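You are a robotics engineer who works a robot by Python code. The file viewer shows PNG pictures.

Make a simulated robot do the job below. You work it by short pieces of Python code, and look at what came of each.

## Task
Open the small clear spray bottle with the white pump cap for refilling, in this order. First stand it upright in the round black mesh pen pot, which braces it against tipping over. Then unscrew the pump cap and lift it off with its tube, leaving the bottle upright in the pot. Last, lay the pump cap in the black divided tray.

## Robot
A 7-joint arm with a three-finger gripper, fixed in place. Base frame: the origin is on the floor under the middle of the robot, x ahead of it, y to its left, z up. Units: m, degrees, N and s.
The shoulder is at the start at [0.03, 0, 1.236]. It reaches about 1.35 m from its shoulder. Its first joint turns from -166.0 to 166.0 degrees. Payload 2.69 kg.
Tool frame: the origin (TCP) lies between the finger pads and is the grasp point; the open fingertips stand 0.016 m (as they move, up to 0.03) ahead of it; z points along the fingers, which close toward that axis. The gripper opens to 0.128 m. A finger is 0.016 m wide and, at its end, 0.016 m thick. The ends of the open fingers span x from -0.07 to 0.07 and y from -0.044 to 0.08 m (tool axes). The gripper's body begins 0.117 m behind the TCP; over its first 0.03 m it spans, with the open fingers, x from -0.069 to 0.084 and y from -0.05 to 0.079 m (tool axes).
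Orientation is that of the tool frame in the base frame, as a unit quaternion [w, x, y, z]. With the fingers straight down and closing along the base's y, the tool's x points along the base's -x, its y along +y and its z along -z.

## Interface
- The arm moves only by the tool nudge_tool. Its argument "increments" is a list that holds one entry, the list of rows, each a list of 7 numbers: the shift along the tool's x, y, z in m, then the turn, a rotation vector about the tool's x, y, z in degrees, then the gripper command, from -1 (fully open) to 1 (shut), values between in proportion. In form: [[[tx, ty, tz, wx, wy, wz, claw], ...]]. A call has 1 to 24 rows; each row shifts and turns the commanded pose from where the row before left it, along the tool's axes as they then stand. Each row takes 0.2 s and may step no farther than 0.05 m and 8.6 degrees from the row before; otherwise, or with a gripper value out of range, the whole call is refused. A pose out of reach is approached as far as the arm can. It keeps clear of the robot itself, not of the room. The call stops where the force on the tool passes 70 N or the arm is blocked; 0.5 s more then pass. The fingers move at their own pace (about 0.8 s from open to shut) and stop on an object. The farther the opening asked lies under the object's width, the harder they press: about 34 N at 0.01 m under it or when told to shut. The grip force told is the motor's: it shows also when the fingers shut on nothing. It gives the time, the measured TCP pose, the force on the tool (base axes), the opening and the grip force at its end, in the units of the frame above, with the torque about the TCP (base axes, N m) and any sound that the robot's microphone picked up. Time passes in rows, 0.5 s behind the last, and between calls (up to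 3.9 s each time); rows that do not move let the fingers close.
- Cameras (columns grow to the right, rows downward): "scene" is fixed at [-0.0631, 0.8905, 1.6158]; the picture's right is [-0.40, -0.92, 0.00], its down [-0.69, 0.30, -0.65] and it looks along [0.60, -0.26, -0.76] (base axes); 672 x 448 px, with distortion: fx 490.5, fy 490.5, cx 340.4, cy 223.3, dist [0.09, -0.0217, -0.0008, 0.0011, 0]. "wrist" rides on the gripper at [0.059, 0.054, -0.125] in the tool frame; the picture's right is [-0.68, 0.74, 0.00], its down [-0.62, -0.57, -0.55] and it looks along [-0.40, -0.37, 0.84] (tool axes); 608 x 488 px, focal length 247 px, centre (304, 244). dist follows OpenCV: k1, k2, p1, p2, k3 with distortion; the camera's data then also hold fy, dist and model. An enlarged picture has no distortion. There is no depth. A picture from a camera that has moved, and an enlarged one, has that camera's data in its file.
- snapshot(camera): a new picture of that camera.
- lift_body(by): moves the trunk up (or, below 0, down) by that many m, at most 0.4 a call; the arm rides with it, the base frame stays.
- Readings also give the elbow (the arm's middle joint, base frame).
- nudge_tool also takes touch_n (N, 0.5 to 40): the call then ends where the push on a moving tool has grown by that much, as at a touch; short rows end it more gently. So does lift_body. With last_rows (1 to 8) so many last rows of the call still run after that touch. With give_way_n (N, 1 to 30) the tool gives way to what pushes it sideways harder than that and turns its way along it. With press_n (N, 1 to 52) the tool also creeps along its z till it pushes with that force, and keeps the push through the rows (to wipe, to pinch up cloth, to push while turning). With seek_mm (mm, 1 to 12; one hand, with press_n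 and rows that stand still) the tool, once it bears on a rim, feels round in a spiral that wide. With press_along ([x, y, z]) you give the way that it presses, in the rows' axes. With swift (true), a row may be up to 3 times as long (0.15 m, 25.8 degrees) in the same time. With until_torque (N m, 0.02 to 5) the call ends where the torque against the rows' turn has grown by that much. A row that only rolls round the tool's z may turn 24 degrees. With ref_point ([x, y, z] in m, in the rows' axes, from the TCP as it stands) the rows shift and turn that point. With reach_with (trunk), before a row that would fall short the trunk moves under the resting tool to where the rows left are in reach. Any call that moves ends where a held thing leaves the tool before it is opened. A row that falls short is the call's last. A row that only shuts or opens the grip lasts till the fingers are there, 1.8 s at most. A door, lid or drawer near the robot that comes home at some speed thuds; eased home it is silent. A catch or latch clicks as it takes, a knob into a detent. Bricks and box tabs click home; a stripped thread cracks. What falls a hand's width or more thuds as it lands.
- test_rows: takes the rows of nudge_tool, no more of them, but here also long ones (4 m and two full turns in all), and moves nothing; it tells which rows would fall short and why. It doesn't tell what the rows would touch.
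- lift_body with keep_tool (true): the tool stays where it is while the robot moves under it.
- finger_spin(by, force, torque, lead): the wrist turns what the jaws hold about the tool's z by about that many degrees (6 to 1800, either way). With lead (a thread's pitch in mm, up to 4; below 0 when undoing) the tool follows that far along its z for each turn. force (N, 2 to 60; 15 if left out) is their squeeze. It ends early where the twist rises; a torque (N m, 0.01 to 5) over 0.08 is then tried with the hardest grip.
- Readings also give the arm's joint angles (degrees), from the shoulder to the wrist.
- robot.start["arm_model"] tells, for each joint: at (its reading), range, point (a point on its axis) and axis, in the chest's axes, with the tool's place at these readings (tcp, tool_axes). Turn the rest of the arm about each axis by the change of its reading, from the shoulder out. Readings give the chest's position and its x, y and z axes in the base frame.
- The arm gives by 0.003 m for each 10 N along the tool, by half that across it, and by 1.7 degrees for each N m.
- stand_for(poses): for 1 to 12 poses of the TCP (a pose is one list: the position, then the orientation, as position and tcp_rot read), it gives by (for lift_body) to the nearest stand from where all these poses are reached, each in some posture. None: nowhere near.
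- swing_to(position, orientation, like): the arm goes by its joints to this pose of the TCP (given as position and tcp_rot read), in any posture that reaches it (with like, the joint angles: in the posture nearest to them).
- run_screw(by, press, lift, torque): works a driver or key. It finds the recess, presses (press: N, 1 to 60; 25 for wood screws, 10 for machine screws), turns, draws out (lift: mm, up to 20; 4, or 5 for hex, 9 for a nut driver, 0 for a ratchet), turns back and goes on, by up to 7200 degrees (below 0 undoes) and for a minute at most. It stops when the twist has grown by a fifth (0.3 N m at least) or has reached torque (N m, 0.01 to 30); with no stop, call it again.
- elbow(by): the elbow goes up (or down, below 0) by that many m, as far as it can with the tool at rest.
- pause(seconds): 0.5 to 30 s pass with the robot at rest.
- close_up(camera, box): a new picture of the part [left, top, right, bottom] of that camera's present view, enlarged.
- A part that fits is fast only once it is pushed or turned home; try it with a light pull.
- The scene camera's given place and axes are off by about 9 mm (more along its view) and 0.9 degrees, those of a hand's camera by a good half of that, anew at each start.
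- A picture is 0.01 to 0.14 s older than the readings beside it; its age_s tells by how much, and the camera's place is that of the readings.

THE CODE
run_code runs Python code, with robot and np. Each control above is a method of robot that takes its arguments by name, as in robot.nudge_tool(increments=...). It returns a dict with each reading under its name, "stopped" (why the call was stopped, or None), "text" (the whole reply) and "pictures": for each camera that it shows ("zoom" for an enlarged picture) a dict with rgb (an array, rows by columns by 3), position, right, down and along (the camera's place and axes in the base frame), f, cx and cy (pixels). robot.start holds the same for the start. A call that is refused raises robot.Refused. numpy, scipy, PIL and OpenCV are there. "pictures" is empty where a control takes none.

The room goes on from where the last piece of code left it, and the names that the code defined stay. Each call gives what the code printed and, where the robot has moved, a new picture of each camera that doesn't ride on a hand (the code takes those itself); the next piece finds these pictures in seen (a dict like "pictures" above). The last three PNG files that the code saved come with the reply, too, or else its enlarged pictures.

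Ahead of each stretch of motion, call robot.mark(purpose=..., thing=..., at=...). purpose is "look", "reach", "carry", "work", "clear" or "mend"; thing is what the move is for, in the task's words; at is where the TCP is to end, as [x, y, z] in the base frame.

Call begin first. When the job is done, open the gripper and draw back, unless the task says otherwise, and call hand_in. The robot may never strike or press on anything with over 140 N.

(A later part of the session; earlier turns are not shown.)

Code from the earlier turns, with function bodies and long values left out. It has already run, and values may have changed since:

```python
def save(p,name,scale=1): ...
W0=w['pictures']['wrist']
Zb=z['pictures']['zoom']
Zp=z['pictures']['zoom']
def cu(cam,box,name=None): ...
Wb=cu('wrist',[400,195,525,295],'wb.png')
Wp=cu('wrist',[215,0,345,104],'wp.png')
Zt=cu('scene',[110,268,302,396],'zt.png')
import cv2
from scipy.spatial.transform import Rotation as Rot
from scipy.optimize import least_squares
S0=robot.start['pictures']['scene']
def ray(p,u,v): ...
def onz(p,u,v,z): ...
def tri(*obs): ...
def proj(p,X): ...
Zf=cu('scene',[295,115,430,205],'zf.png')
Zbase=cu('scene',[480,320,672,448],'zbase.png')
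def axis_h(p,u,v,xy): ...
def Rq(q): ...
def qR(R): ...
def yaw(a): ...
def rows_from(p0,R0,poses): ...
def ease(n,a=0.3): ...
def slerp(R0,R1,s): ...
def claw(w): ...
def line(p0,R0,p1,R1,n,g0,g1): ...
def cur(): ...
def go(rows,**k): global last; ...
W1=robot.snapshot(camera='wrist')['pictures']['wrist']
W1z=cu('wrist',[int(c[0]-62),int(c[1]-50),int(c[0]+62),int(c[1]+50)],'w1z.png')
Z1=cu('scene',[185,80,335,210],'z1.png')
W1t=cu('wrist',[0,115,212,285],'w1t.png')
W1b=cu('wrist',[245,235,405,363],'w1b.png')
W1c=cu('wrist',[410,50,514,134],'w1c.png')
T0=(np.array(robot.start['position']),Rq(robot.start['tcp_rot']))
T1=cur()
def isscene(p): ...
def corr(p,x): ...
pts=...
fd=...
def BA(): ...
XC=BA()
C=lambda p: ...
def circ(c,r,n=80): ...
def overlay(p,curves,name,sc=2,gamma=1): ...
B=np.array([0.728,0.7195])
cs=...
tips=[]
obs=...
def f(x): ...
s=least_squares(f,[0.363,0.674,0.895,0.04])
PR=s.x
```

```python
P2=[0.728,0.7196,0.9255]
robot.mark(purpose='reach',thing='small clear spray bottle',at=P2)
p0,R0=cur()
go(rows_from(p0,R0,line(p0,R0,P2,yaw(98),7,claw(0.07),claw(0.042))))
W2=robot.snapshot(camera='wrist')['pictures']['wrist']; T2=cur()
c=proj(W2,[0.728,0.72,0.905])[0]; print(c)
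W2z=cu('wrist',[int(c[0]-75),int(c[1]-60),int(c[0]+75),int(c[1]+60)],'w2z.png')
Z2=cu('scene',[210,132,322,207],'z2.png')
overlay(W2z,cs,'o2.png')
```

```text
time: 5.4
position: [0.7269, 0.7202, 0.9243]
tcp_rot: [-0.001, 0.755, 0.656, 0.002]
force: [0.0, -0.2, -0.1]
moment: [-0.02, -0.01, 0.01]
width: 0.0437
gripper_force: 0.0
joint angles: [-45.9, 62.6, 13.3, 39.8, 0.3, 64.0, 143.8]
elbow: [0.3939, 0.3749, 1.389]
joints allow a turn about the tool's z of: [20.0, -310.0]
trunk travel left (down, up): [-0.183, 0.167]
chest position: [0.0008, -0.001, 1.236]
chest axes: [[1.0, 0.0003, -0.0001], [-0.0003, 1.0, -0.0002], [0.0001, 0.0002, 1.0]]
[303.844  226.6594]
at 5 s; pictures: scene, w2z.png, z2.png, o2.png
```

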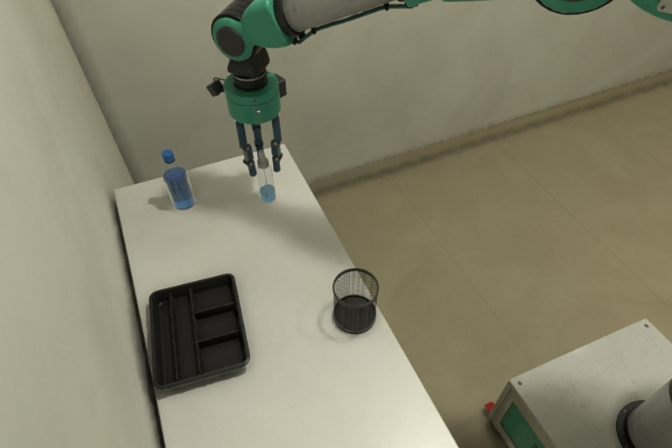

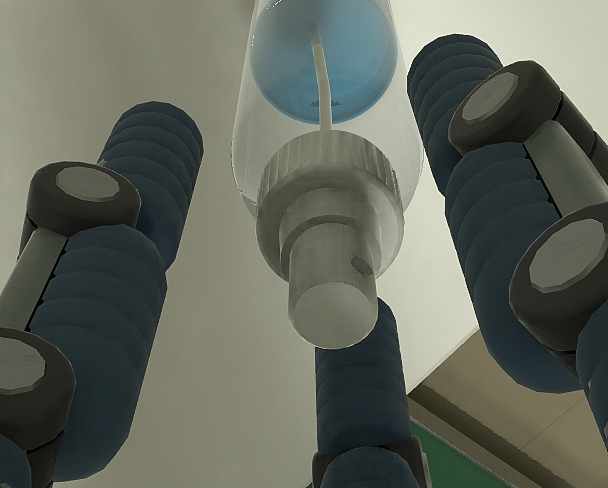

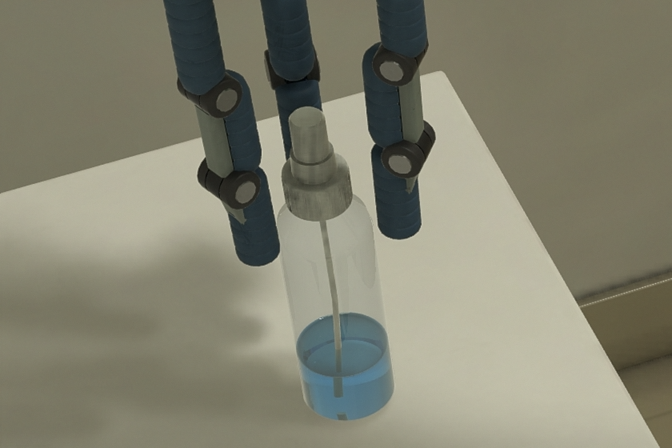

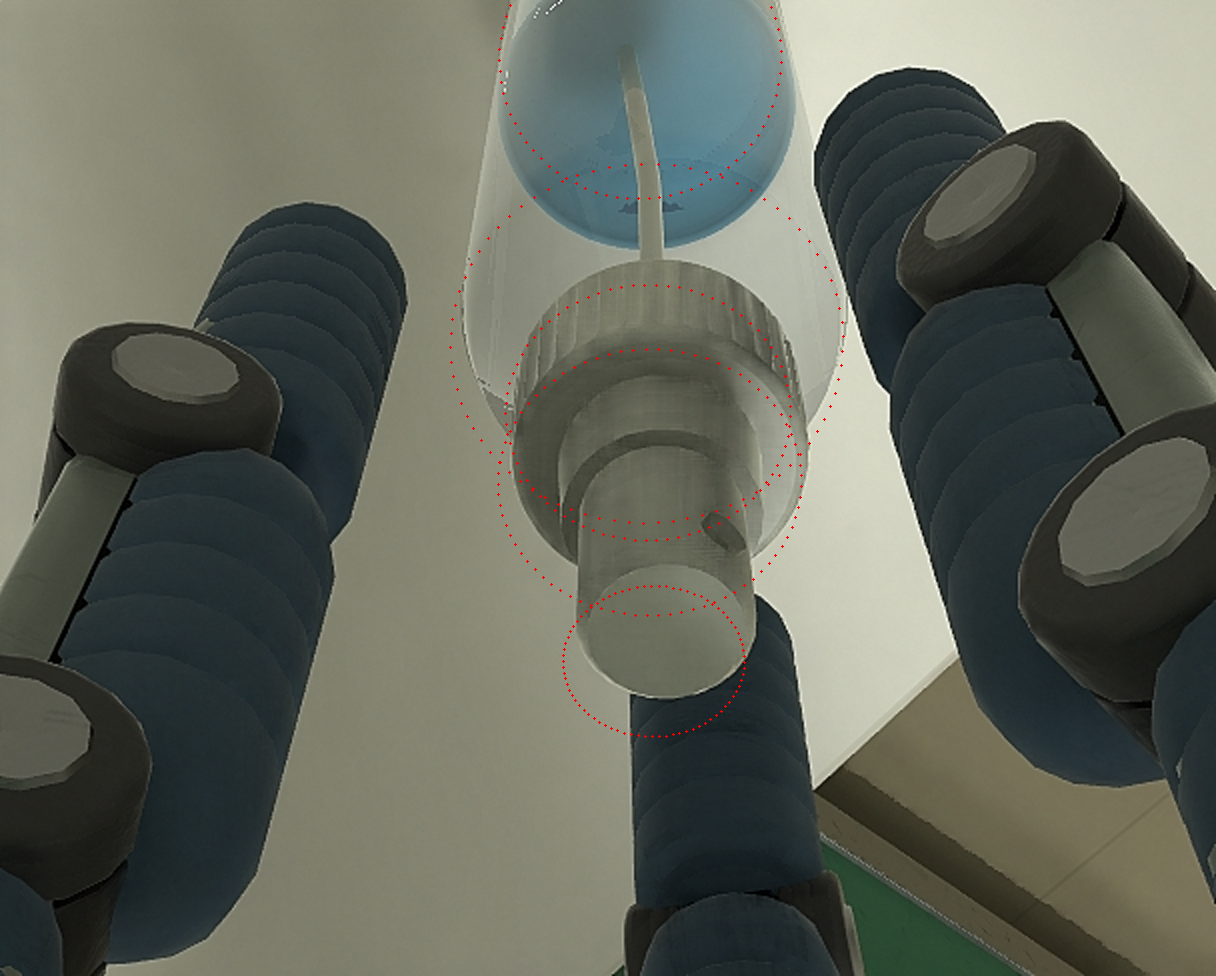

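```python
pts['top'].append((W2z,333.5,315.5))
pts['coltop']=[(Zb,315,135),(W2z,330,227),(W1z,335,301)]
fd+= [(W2z,T2,2,90,1,-1,490,97),(W2z,T2,2,90,0,-1,568,254),(W2z,T2,2,330,1,1,87,183),(W2z,T2,2,330,0,1,7,365),
(Z2,T2,2,330,0,-1,227,100),(Z2,T2,2,330,1,-1,246,193),(Z2,T2,2,210,0,1,390,71),(Z2,T2,2,210,1,1,399,165)]
def BA(verbose=True):
    names=list(pts);N=25
    x0=np.r_[np.zeros(12),[0.08,-0.05,0.08,-0.02,0.05,-0.04,0.05,-0.01,0.04,-0.04,0.04,-0.01,0.008],np.concatenate([tri(*pts[n])[0] for n in names])]
    def res(x):
        r=[x[:3]/[0.005,0.005,0.008],x[3:6]/0.009,x[6:9]/0.003,x[9:12]/0.005]
        for i,n in enumerate(names):
            X=x[N+3*i:N+3+3*i]
            for p,u,v in pts[n]:
                sg=np.hypot(1.5 if p['f']>600 else 0.5,p['f']*(0.0003 if isscene(p) else 0.002))
                r.append((proj(corr(p,x),X)[0]-[u,v])/sg)
        for p,T,o,a,j,s,u,v in fd:
            rr,h=x[12+4*o+2*j:14+4*o+2*j];a=np.radians(a)
            X=T[0]+T[1].apply([rr*np.cos(a)-s*x[N-1]*np.sin(a),rr*np.sin(a)+s*x[N-1]*np.cos(a),h])
            r.append((proj(corr(p,x),X)[0]-[u,v])/(2 if isscene(p) else 1.5 if p['f']<600 else 3))
        return np.concatenate(r)
    s=least_squares(res,x0,x_scale=0.01)
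    sd=np.sqrt(np.diag(np.linalg.inv(s.jac.T@s.jac)))
    print('cost',s.cost,len(s.fun),'\n',s.x[:12],'\n',s.x[12:N])
    for i,n in enumerate(names): print(n,s.x[N+3*i:N+3+3*i],sd[N+3*i:N+3+3*i])
    return s.x
XC=BA()
tips=[]
for a in (90,210,330):
    a=np.radians(a); tips.append(T2[0]+T2[1].apply(circ([0.0298*np.cos(a),0.0298*np.sin(a),0.029],0.0078)))
overlay(W2z,tips,'o2.png');overlay(Z2,tips,'o1.png')
```

```text
cost 35.56888841623246 126 
 [-0.0004 -0.0006 -0.0063 -0.0044  0.0054  0.005  -0.0031  0.0009  0.0022
  0.0042 -0.0011  0.0045] 
 [ 0.0792 -0.0568  0.0787 -0.0145  0.051  -0.0416  0.05    0.0013  0.0379
 -0.04    0.0372  0.003   0.0083]
corner [0.9012 0.6202 0.7823] [0.0013 0.0009 0.0038]
top [0.7282 0.7198 0.9273] [0.0004 0.0004 0.003 ]
screwR [ 0.2447 -0.2339  0.2919] [0.0036 0.0061 0.0081]
screwL [0.2442 0.2139 0.2961] [0.0027 0.0045 0.0088]
red [0.2849 0.2079 0.0212] [0.0029 0.0036 0.0094]
d2far [0.5337 0.9409 0.8153] [0.001  0.0012 0.0031]
d1far [0.5381 0.9783 0.8157] [0.001  0.0013 0.003 ]
d2near [0.3562 0.963  0.8143] [0.0012 0.0015 0.0031]
c1a [0.4751 0.9455 0.8153] [0.0011 0.0013 0.0031]
c2a [0.4145 0.9524 0.8155] [0.0012 0.0014 0.0031]
c1b [0.4665 0.8737 0.8144] [0.0011 0.0011 0.0031]
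c2b [0.4064 0.8817 0.8145] [0.0012 0.0012 0.0031]
liq [0.729  0.7205 0.8127] [0.0007 0.0005 0.0033]
coltop [0.7288 0.7203 0.9016] [0.0004 0.0004 0.003 ]
at 5 s; pictures: o2.png, o1.png
```

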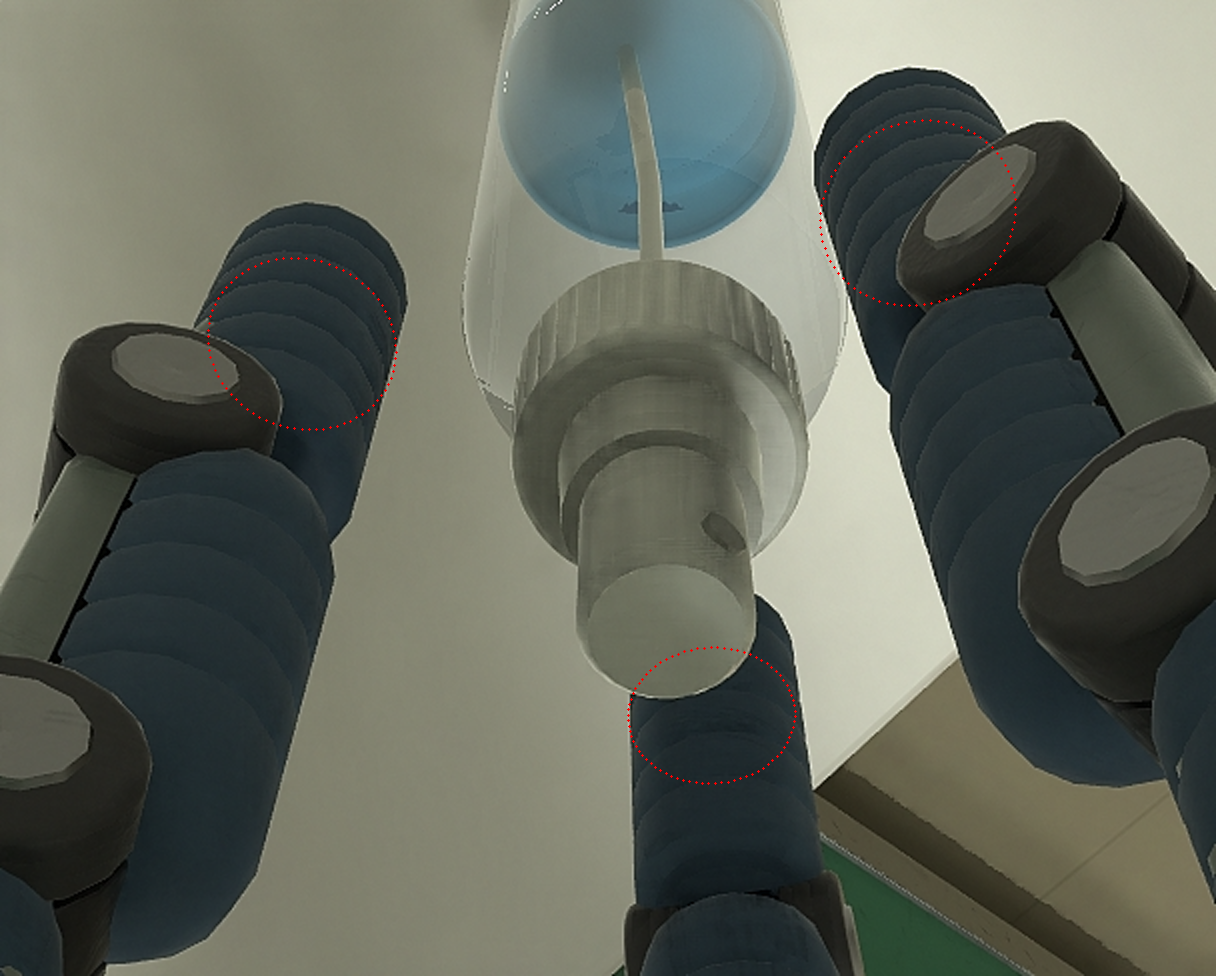

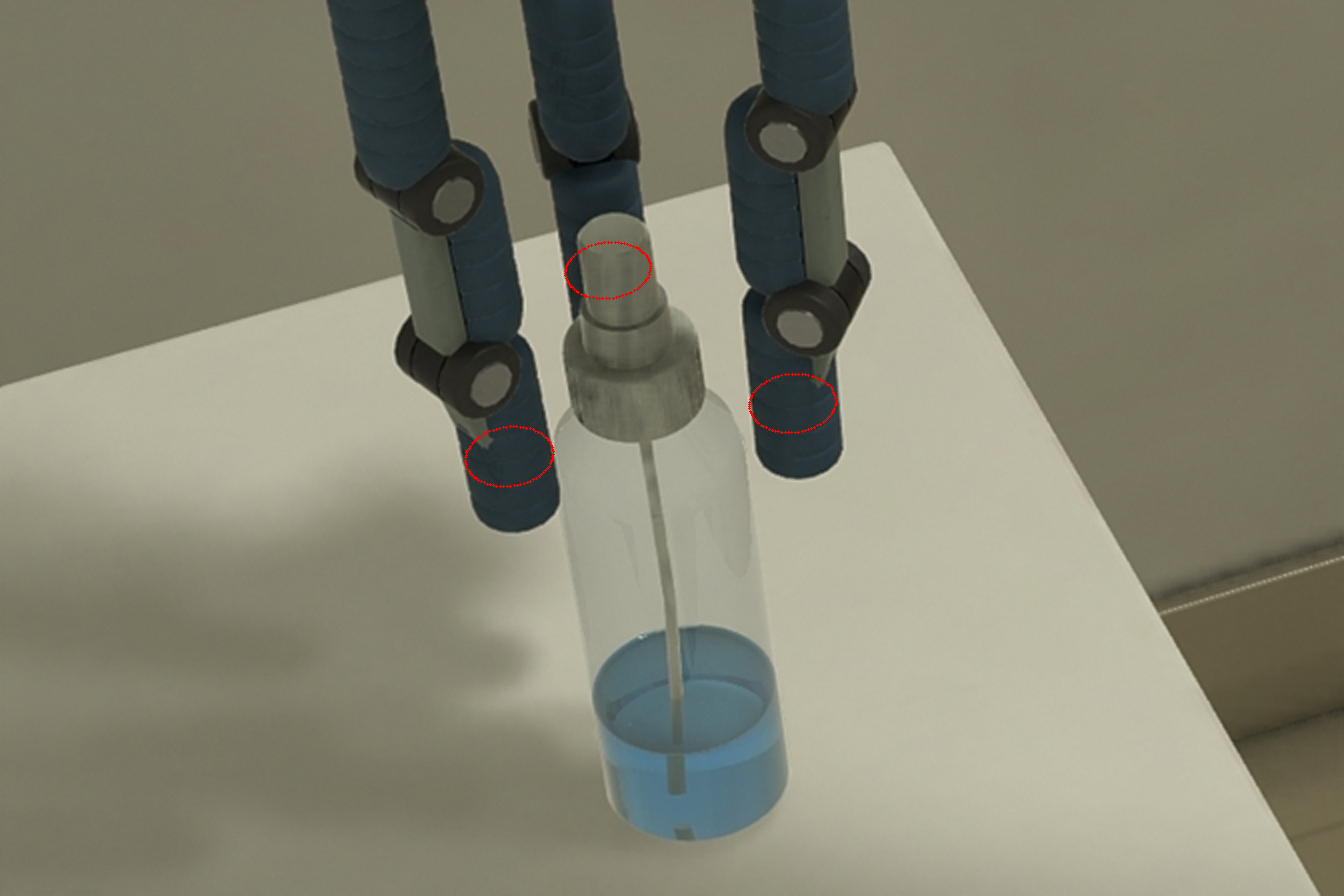

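```python
Ts=[T0,T1,T2]; Ws=[W0,W1,W2]; widths=[0.1281,0.0698,0.0437]
def shot(p):
    for i,w in enumerate(Ws):
        if np.allclose(p['position'],w['position'],atol=0.002): return i
# tip outlines: pic, shot, finger, 'max'/'min' v, u, v
ft=[(Zf,0,90,1,138,399),(Zf,0,210,1,353,193),(Zf,0,330,1,523,428.5),(Z1,1,330,1,268,248.5),(Z1,1,210,1,394,225),(Z1,1,90,1,314,169.5),
(Z2,2,330,1,258,266),(Z2,2,210,1,400,239),(W2z,2,330,-1,154,101),(W2z,2,90,-1,455,34),(W1z,1,330,-1,31,297.5),(W1z,1,90,-1,568,174),
(W0,0,330,-1,197,180),(W0,0,90,-1,404,130),(W0,0,210,-1,326,289.5)]
def BA2():
    names=list(pts);N=25+3+18
    x0=np.r_[XC[:25],[0.016,0.03,0.03],np.zeros(18),np.concatenate([tri(*pts[n])[0] for n in names])]
    def Tt(x,i):
        e=x[28+6*i:34+6*i]; return Ts[i][0]+e[:3],Rot.from_rotvec(e[3:])*Ts[i][1],Rot.from_rotvec(e[3:])
    def cam(p,x):
        q=corr(p,x)
        if not isscene(p):
            i=shot(p);P,R,E=Tt(x,i)
            q['position']=P+E.apply(q['position']-Ts[i][0])
            for k in('right','down','along'): q[k]=E.apply(q[k])
        return q
    def res(x):
        r=[x[:3]/[0.005,0.005,0.008],x[3:6]/0.009,x[6:9]/[0.003,0.003,0.005],x[9:12]/0.005,x[28:46]/np.tile([0.0006]*3+[0.003]*3,3),[(x[25]-0.0155)/0.001]]
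        for i,n in enumerate(names):
            X=x[N+3*i:N+3+3*i]
            for p,u,v in pts[n]:
                r.append((proj(cam(p,x),X)[0]-[u,v])/((4 if n in('coltop','liq') else 1.5) if p['f']>600 else 0.6))
        for p,T,o,a,j,s,u,v in fd:
            rr,h=x[12+4*o+2*j:14+4*o+2*j];a=np.radians(a);P,R,_=Tt(x,o)
            X=P+R.apply([rr*np.cos(a)-s*x[24]*np.sin(a),rr*np.sin(a)+s*x[24]*np.cos(a),h])
            r.append((proj(cam(p,x),X)[0]-[u,v])/(1.5 if isscene(p) else 1.5 if p['f']<600 else 3))
        for p,o,a,sg,u,v in ft:
            a=np.radians(a);P,R,_=Tt(x,o);rr=widths[o]/2+0.0078
            uv=proj(cam(p,x),P+R.apply(circ([rr*np.cos(a),rr*np.sin(a),x[25+o]],0.0075)))
            r.append([(uv[:-1,0].mean()-u)/4,(sg*(sg*uv[:,1]).max()-v)/2])
        return np.concatenate(r)
    s=least_squares(res,x0,x_scale=0.01)
    sd=np.sqrt(np.diag(np.linalg.inv(s.jac.T@s.jac)))
    print('cost',s.cost,len(s.fun),'\n',s.x[:12],'\n',s.x[12:28],'\n',s.x[28:46].reshape(3,6))
    for i,n in enumerate(names): print(n,s.x[N+3*i:N+3+3*i],sd[N+3*i:N+3+3*i])
    print(np.round(s.fun[-30:],1))
    return s.x,{n:s.x[N+3*i:N+3+3*i] for i,n in enumerate(names)}
XC,PT=BA2()
B=PT['top'][:2]
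for n,(u,v) in dict(top=(307.5,82),coltop=(315,135),colbot=(319,162),base=(348,354)).items(): print(n,axis_h(C(Zb),u,v,B))
print('tip z',T2[0][2]+XC[42]-XC[27],'tcp',T2[0]+XC[40:43])
```

```text
cost 45.367288453444715 175 
 [ 0.0018  0.0004 -0.0056  0.0028  0.0028  0.0027 -0.0036  0.004  -0.0024
 -0.0006  0.0029  0.0058] 
 [ 0.0788 -0.0629  0.0782 -0.0211  0.0507 -0.0483  0.0496 -0.0062  0.0377
 -0.0463  0.0368 -0.0038  0.0083  0.016   0.0301  0.034 ] 
 [[-0.0003  0.     -0.0003 -0.0015  0.0009  0.0016]
 [ 0.0005  0.     -0.0014  0.0006  0.0006 -0.0015]
 [-0.0002 -0.      0.0017  0.0003  0.001   0.0009]]
corner [0.8983 0.6218 0.7951] [0.0012 0.001  0.0021]
top [0.7284 0.7197 0.9356] [0.0005 0.0005 0.0013]
screwR [ 0.2515 -0.2215  0.3154] [0.0036 0.0055 0.0062]
screwL [0.2513 0.216  0.311 ] [0.0028 0.0043 0.0071]
red [0.2923 0.2116 0.0449] [0.0031 0.0038 0.0074]
d2far [0.5354 0.9385 0.8211] [0.0011 0.0011 0.0016]
d1far [0.5396 0.9757 0.8212] [0.0011 0.0012 0.0016]
d2near [0.3582 0.9603 0.8198] [0.0013 0.0014 0.0018]
c1a [0.477  0.9431 0.8209] [0.0012 0.0012 0.0016]
c2a [0.4164 0.9499 0.8211] [0.0012 0.0013 0.0017]
c1b [0.4684 0.8718 0.8205] [0.0012 0.0011 0.0016]
c2b [0.4084 0.8795 0.8205] [0.0012 0.0012 0.0017]
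liq [0.7295 0.7201 0.8217] [0.001  0.0009 0.0021]
coltop [0.729  0.7201 0.9101] [0.0008 0.0008 0.0019]
[-0.2 -0.2 -0.2 -0.2 -0.3 -0.3  0.3 -1.5 -0.  -1.3  0.1 -1.   0.1  0.4
 -0.2  0.6  0.9  0.5 -1.6  1.   2.3 -1.   0.4 -0.7 -0.2 -0.9 -0.2 -0.9
  0.   0.1]
top (array([0.7284, 0.7197, 0.9356]), np.float64(1.0633336849736217))
coltop (array([0.7284, 0.72  , 0.9108]), np.float64(1.0794864843992327))
colbot (array([0.7284, 0.7201, 0.8977]), np.float64(1.0880790376133647))
base (array([0.7285, 0.7205, 0.7977]), np.float64(1.156885185249404))
tip z 0.8920123982967153 tcp [0.7267 0.7202 0.926 ]
at 5 s; pictures: none, as the robot has not moved
```

```python
p0,R0=cur()
P3=p0+[0.0015,-0.0003,0.0058]
robot.mark(purpose='reach',thing='small clear spray bottle',at=list(map(float,P3)))
go(rows_from(p0,R0,[(P3,R0,claw(0.034)),(P3,R0,claw(0.026)),(P3,R0,1)]))
W3=robot.snapshot(camera='wrist')['pictures']['wrist']; T3=cur()
W3z=cu('wrist',[229,137,379,287],'w3z.png')
Z3=cu('scene',[210,132,322,207],'z3.png')
```

```text
time: 7.7
position: [0.7283, 0.7185, 0.9321]
tcp_rot: [-0.002, 0.755, 0.656, 0.002]
force: [0.0, -0.7, 0.4]
mean force: [0.15, 0.08, 0.22]
moment: [0.02, -0.03, 0.01]
width: 0.0232
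gripper_force: 32.9
joint angles: [-45.8, 62.4, 13.2, 39.8, 0.3, 64.3, 143.7]
elbow: [0.394, 0.3725, 1.3888]
joints allow a turn about the tool's z of: [20.0, -310.0]
trunk travel left (down, up): [-0.183, 0.167]
chest position: [0.0007, -0.0011, 1.236]
chest axes: [[1.0, 0.0003, -0.0001], [-0.0003, 1.0, -0.0001], [0.0001, 0.0001, 1.0]]
at 8 s; pictures: scene, w3z.png, z3.png
```

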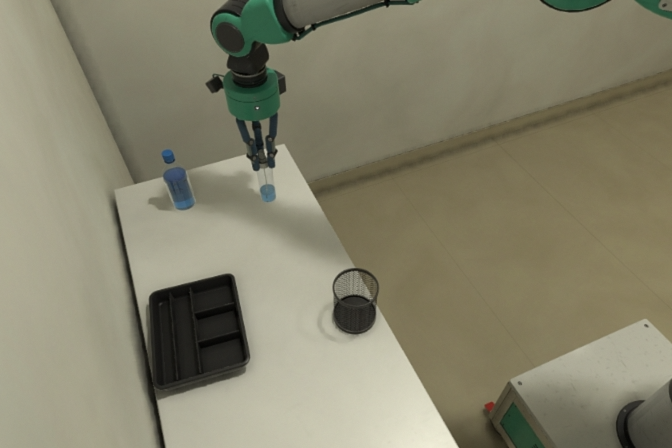

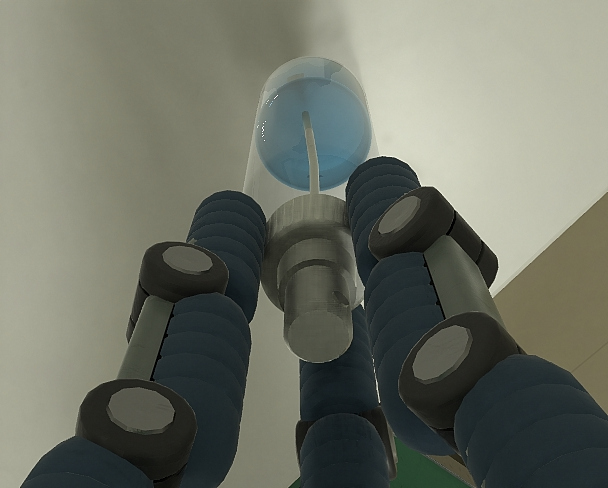

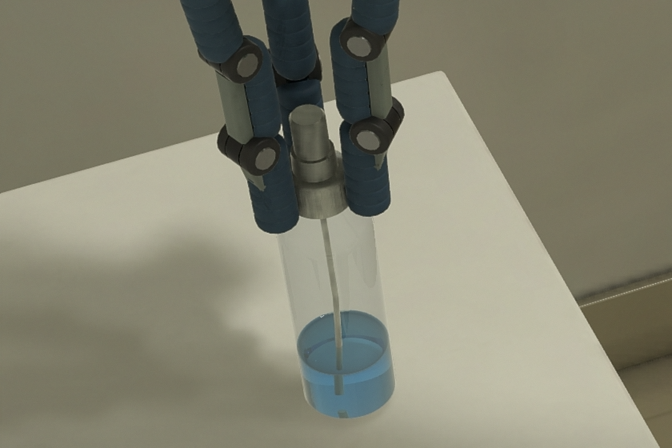

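```python
s=least_squares(f,[0.363,0.674,0.895,0.04]);print(s.x);PR=s.x
from scipy.interpolate import BSpline
def curve(ctrl,n,k=2,a=0.3):
    ctrl=np.array(ctrl,float);m=len(ctrl);k=min(k,m-1)
    t=np.r_[[0]*k,np.linspace(0,1,m-k+1),[1]*k];u=np.linspace(0,1,2000);P=BSpline(t,ctrl,k)(u)
    L=np.r_[0,np.cumsum(np.linalg.norm(np.diff(P,axis=0),axis=1))];e=ease(n,a)
    return np.c_[[np.interp(e*L[-1],L,P[:,i]) for i in range(3)]].T,e
p0,R0=cur()
pot=PR[:2]
P4=[pot[0],pot[1],0.942]
path,e=curve([p0,[p0[0],p0[1],1.0],[0.58,0.70,1.07],[pot[0]+0.06,pot[1]+0.008,1.07],[pot[0],pot[1],1.07],[pot[0],pot[1],1.01],P4],24,a=0.35)
print(path)
poses=[(q,slerp(R0,yaw(100),s),1) for q,s in zip(path,e)]
rows=rows_from(p0,R0,poses);print(np.linalg.norm(np.array(rows)[:,:3],axis=1).max())
t=robot.test_rows(increments=[rows])['text'];print(t)
ok=all((np.linalg.norm(q[:2]-pot)<0.006) or (np.linalg.norm(q[:2]-pot)>0.09) or q[2]>1.045 for q in path)
if ok and 'every row' in t:
    robot.mark(purpose='carry',thing='small clear spray bottle',at=[float(pot[0]),float(pot[1]),0.933])
    go(rows)
    W4=robot.snapshot(camera='wrist')['pictures']['wrist']; save(W4,'w4.png',2)
    W4z=cu('wrist',[219,100,389,290],'w4z.png')
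    Z4=cu('scene',[270,215,450,340],'z4.png')
```

```text
[0.3658 0.6687 0.8918 0.0408]
[[0.7283 0.7185 0.935 ]
 [0.7278 0.7184 0.9434]
 [0.7256 0.7182 0.957 ]
 [0.7196 0.7174 0.9746]
 [0.708  0.716  0.9942]
 [0.6898 0.7137 1.0128]
 [0.6662 0.7108 1.0288]
 [0.6392 0.7074 1.0417]
 [0.6107 0.7037 1.0524]
 [0.5815 0.6997 1.0607]
 [0.5518 0.6955 1.0664]
 [0.5216 0.6911 1.0695]
 [0.4914 0.6866 1.07  ]
 [0.4611 0.682  1.07  ]
 [0.4308 0.6776 1.07  ]
 [0.4005 0.6733 1.07  ]
 [0.3727 0.6696 1.0619]
 [0.3658 0.6687 1.0348]
 [0.3658 0.6687 1.0086]
 [0.3658 0.6687 0.9858]
 [0.3658 0.6687 0.9671]
 [0.3658 0.6687 0.9533]
 [0.3658 0.6687 0.9449]
 [0.3658 0.6687 0.942 ]]
0.030609620613229038
every row is in reach
time: 12.9
position: [0.366, 0.6694, 0.9415]
tcp_rot: [0.0, 0.766, 0.642, -0.002]
force: [0.2, -0.1, -0.3]
moment: [0.02, 0.01, -0.01]
width: 0.0232
gripper_force: 33.5
joint angles: [-63.2, 27.3, 32.4, 80.0, 0.2, 40.5, 163.1]
elbow: [0.2014, 0.3473, 1.5816]
joints allow a turn about the tool's z of: [10.0, -330.0]
trunk travel left (down, up): [-0.183, 0.167]
chest position: [0.0007, -0.001, 1.236]
chest axes: [[1.0, 0.0003, -0.0001], [-0.0003, 1.0, -0.0001], [0.0001, 0.0001, 1.0]]
at 13 s; pictures: scene, w4.png, w4z.png, z4.png
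```

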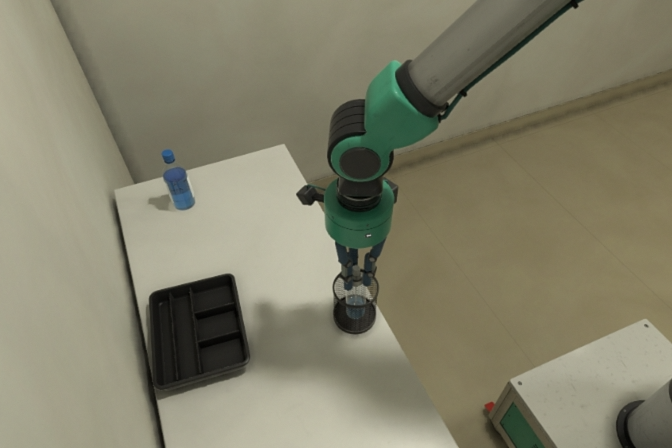

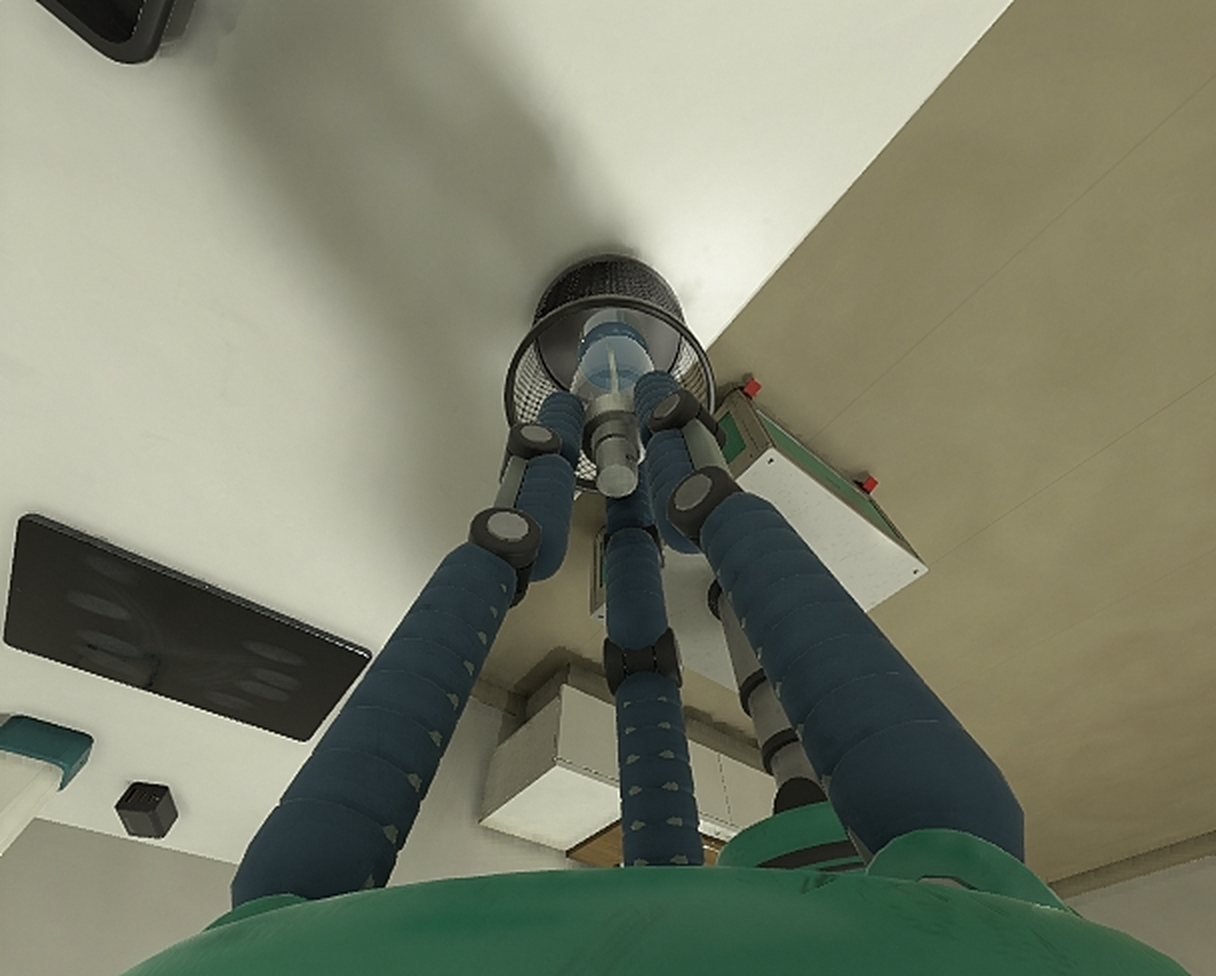

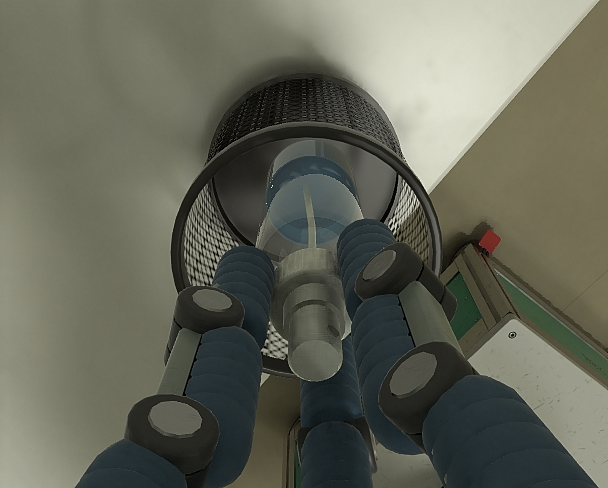

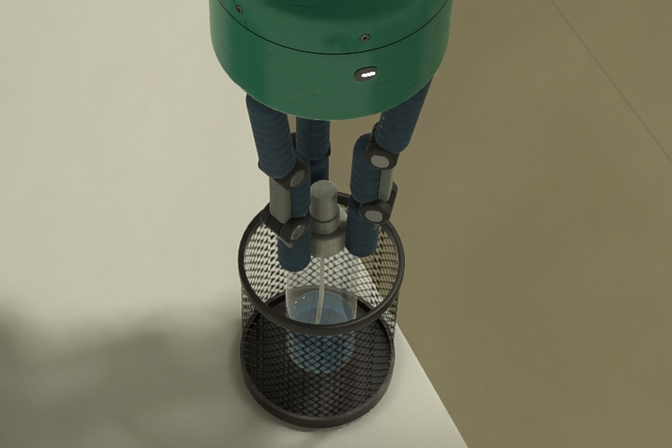

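```python
go([[0,0,0.002,0,0,0,1]]*8,touch_n=3)
WB=[259,130,355,207]
W5z=cu('wrist',WB,'w5z.png')
Z5=cu('scene',[300,258,412,333],'z5.png')
T5=cur()
```

```text
time: 14.6
position: [0.3656, 0.6688, 0.935]
tcp_rot: [0.0, 0.766, 0.642, -0.002]
force: [0.0, 0.3, 2.0]
moment: [0.01, -0.03, 0.02]
width: 0.0232
gripper_force: 33.6
joint angles: [-63.2, 27.7, 32.6, 79.9, 0.3, 40.0, 163.1]
elbow: [0.2044, 0.3476, 1.5786]
joints allow a turn about the tool's z of: [10.0, -330.0]
trunk travel left (down, up): [-0.183, 0.167]
chest position: [0.0007, -0.001, 1.236]
chest axes: [[1.0, 0.0003, -0.0001], [-0.0003, 1.0, -0.0002], [0.0001, 0.0002, 1.0]]
stopped in row 6: the force on the tool changed by as much as was asked; the commanded pose now lies on the row's line, as far along as the tool got
at 15 s; pictures: scene, w5z.png, z5.png
```

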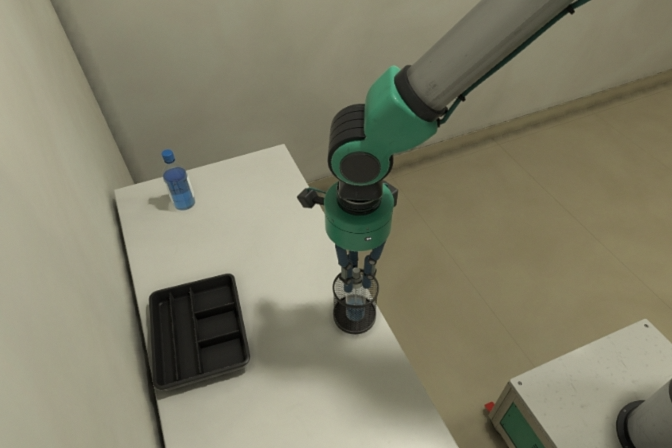

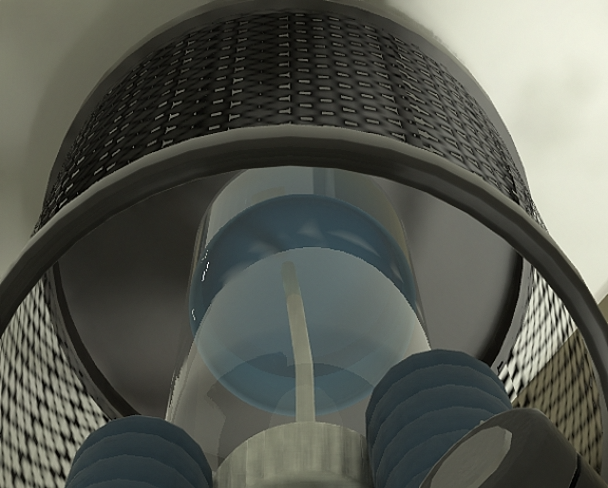

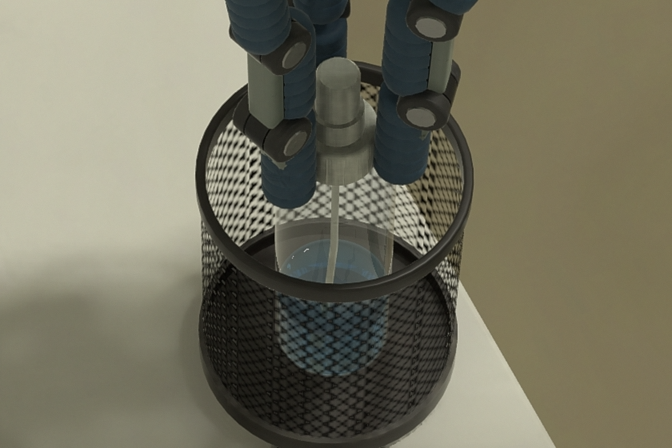

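```python
robot.mark(purpose='work',thing='white pump cap',at=[0.3656,0.6688,0.935])
go([[0,0,0,0,0,0,1]]*5+[[0,0,0,0,0,-a,1] for a in (2,4,6,8,8,8,6,3)]+[[0,0,0,0,0,0,1]]*0,press_n=30)
W6z=cu('wrist',WB,'w6z.png')
W6y=cu('wrist',[229,137,379,287],'w6y.png')
Z6=cu('scene',[300,258,412,333],'z6.png')
T6=cur()
```

```text
time: 17.6
position: [0.369, 0.6721, 0.9335]
tcp_rot: [-0.003, 0.465, 0.886, 0.003]
force: [0.7, 0.0, 28.8]
moment: [-0.06, 0.07, -0.08]
width: 0.0232
gripper_force: 33.7
joint angles: [-63.1, 28.0, 32.7, 79.6, 0.6, 39.5, 118.1]
elbow: [0.2061, 0.3486, 1.5755]
joints allow a turn about the tool's z of: [50.0, -290.0]
trunk travel left (down, up): [-0.183, 0.167]
chest position: [-0.0001, -0.0012, 1.2365]
chest axes: [[1.0, 0.0003, 0.0004], [-0.0003, 1.0, 0.0008], [-0.0004, -0.0008, 1.0]]
at 18 s; pictures: scene, w6z.png, w6y.png, z6.png
```

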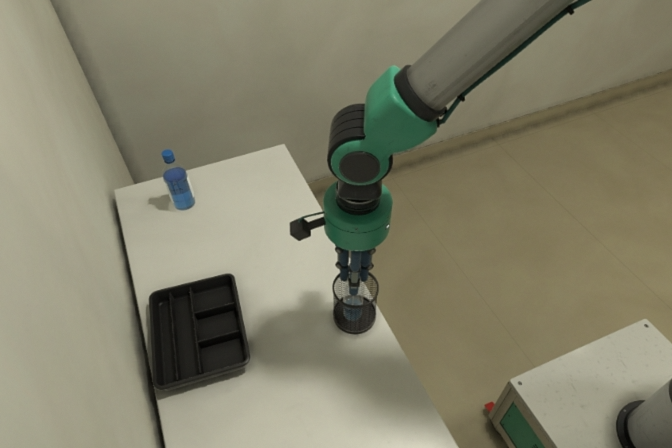

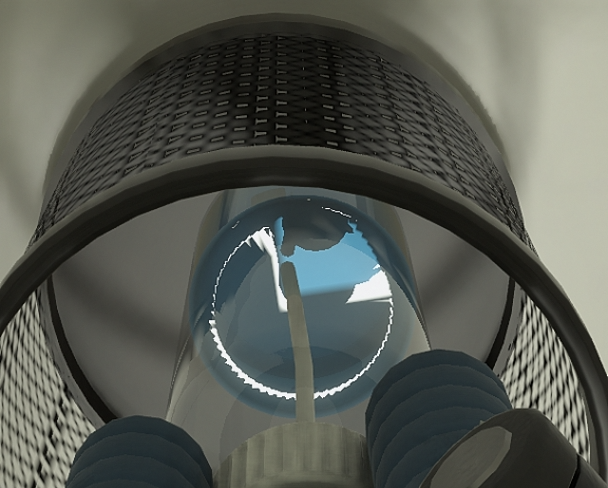

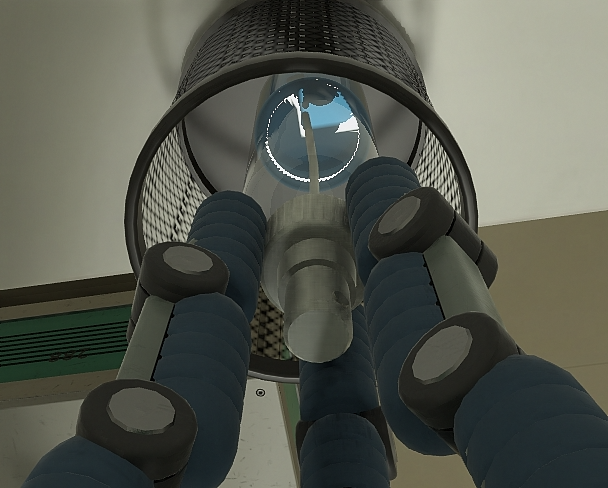

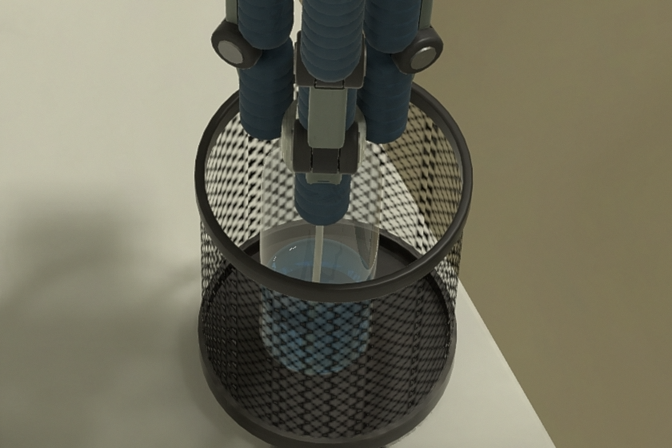

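```python
print(T5[1].apply([0,0,1]),T6[1].apply([0,0,1]))
go([[0,0,0,0,0,-a,1] for a in (3,6,8,8,8,8,8,8,8,6,4)],press_n=30,until_torque=0.09)
W7z=cu('wrist',WB,'w7z.png')
W7y=cu('wrist',[229,137,379,287],'w7y.png')
Z7=cu('scene',[300,258,412,333],'z7.png')
T7=cur();print(T7[1].apply([0,0,1]))
```

```text
[-0.0031 -0.0026 -1.    ] [-0.0025  0.0081 -1.    ]
time: 20.9
position: [0.368, 0.6722, 0.9337]
tcp_rot: [-0.001, -0.172, 0.985, 0.004]
force: [-1.9, 1.4, 28.2]
moment: [-0.01, 0.21, -0.18]
width: 0.0232
gripper_force: 33.9
joint angles: [-63.2, 27.9, 32.7, 79.6, 0.7, 39.5, 42.9]
elbow: [0.2073, 0.3519, 1.5732]
joints allow a turn about the tool's z of: [130.0, -210.0]
trunk travel left (down, up): [-0.183, 0.167]
chest position: [-0.0001, -0.0012, 1.2365]
chest axes: [[1.0, 0.0003, 0.0004], [-0.0003, 1.0, 0.0007], [-0.0004, -0.0007, 1.0]]
[-0.0033  0.0075 -1.    ]
at 21 s; pictures: scene, w7z.png, w7y.png, z7.png
```

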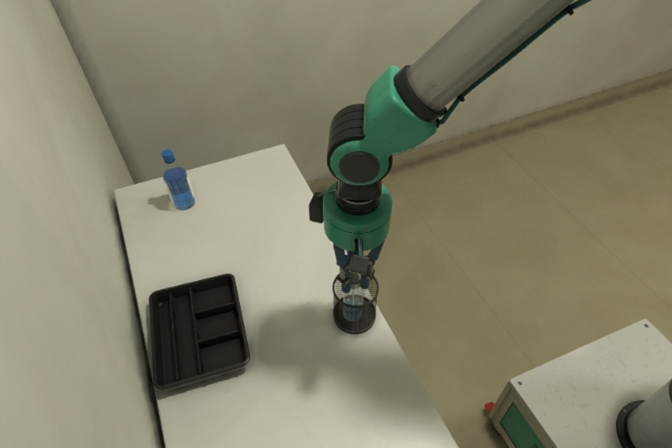

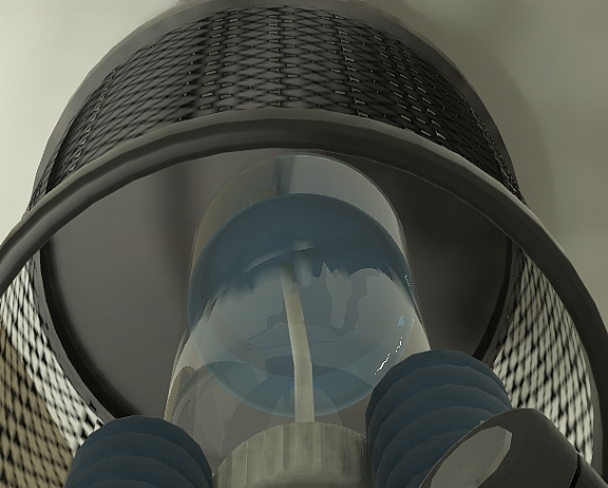

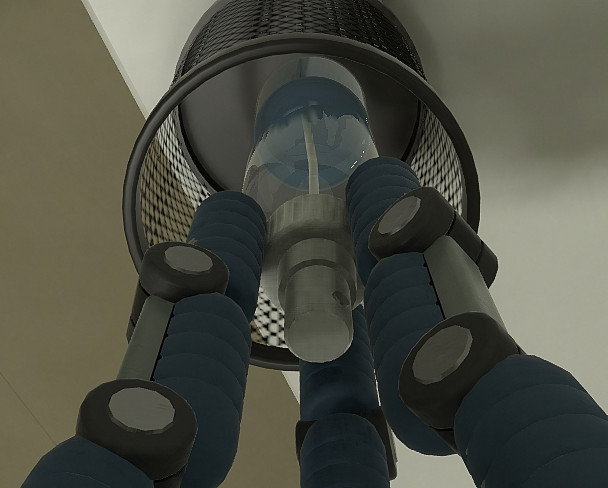

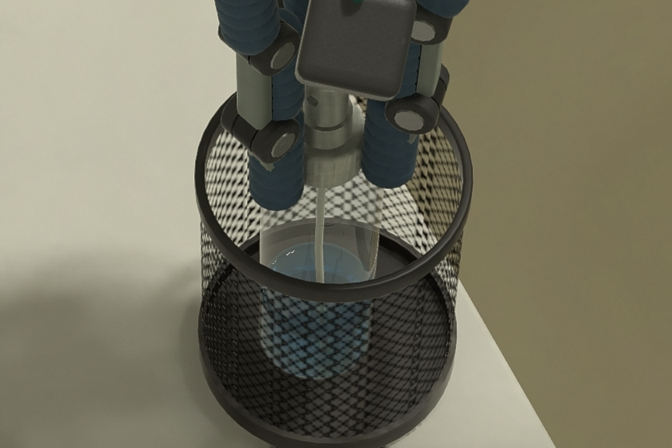

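```python
def enh(a,sc=3):
    a=a.astype(float);lo,hi=np.percentile(a,[0.5,99.5]);a=np.clip((a-lo)/(hi-lo),0,1)**0.8*255
    return cv2.resize(a.astype(np.uint8),None,fx=sc,fy=sc,interpolation=cv2.INTER_CUBIC)
save(np.hstack([enh(Z5['rgb'][100:400,250:420],4),enh(Z7['rgb'][100:400,237:407],4)]),'c1.png')
save(np.hstack([enh(W5z['rgb'][140:488,160:440],3),enh(W7z['rgb'][140:488,160:440],3)]),'c2.png')
save(np.hstack([enh(W3z['rgb'][40:370,220:400],3),enh(W6y['rgb'][40:370,220:400],3),enh(W7y['rgb'][40:370,220:400],3)]),'c3.png')
```

```text
at 21 s; pictures: c1.png, c2.png, c3.png
```

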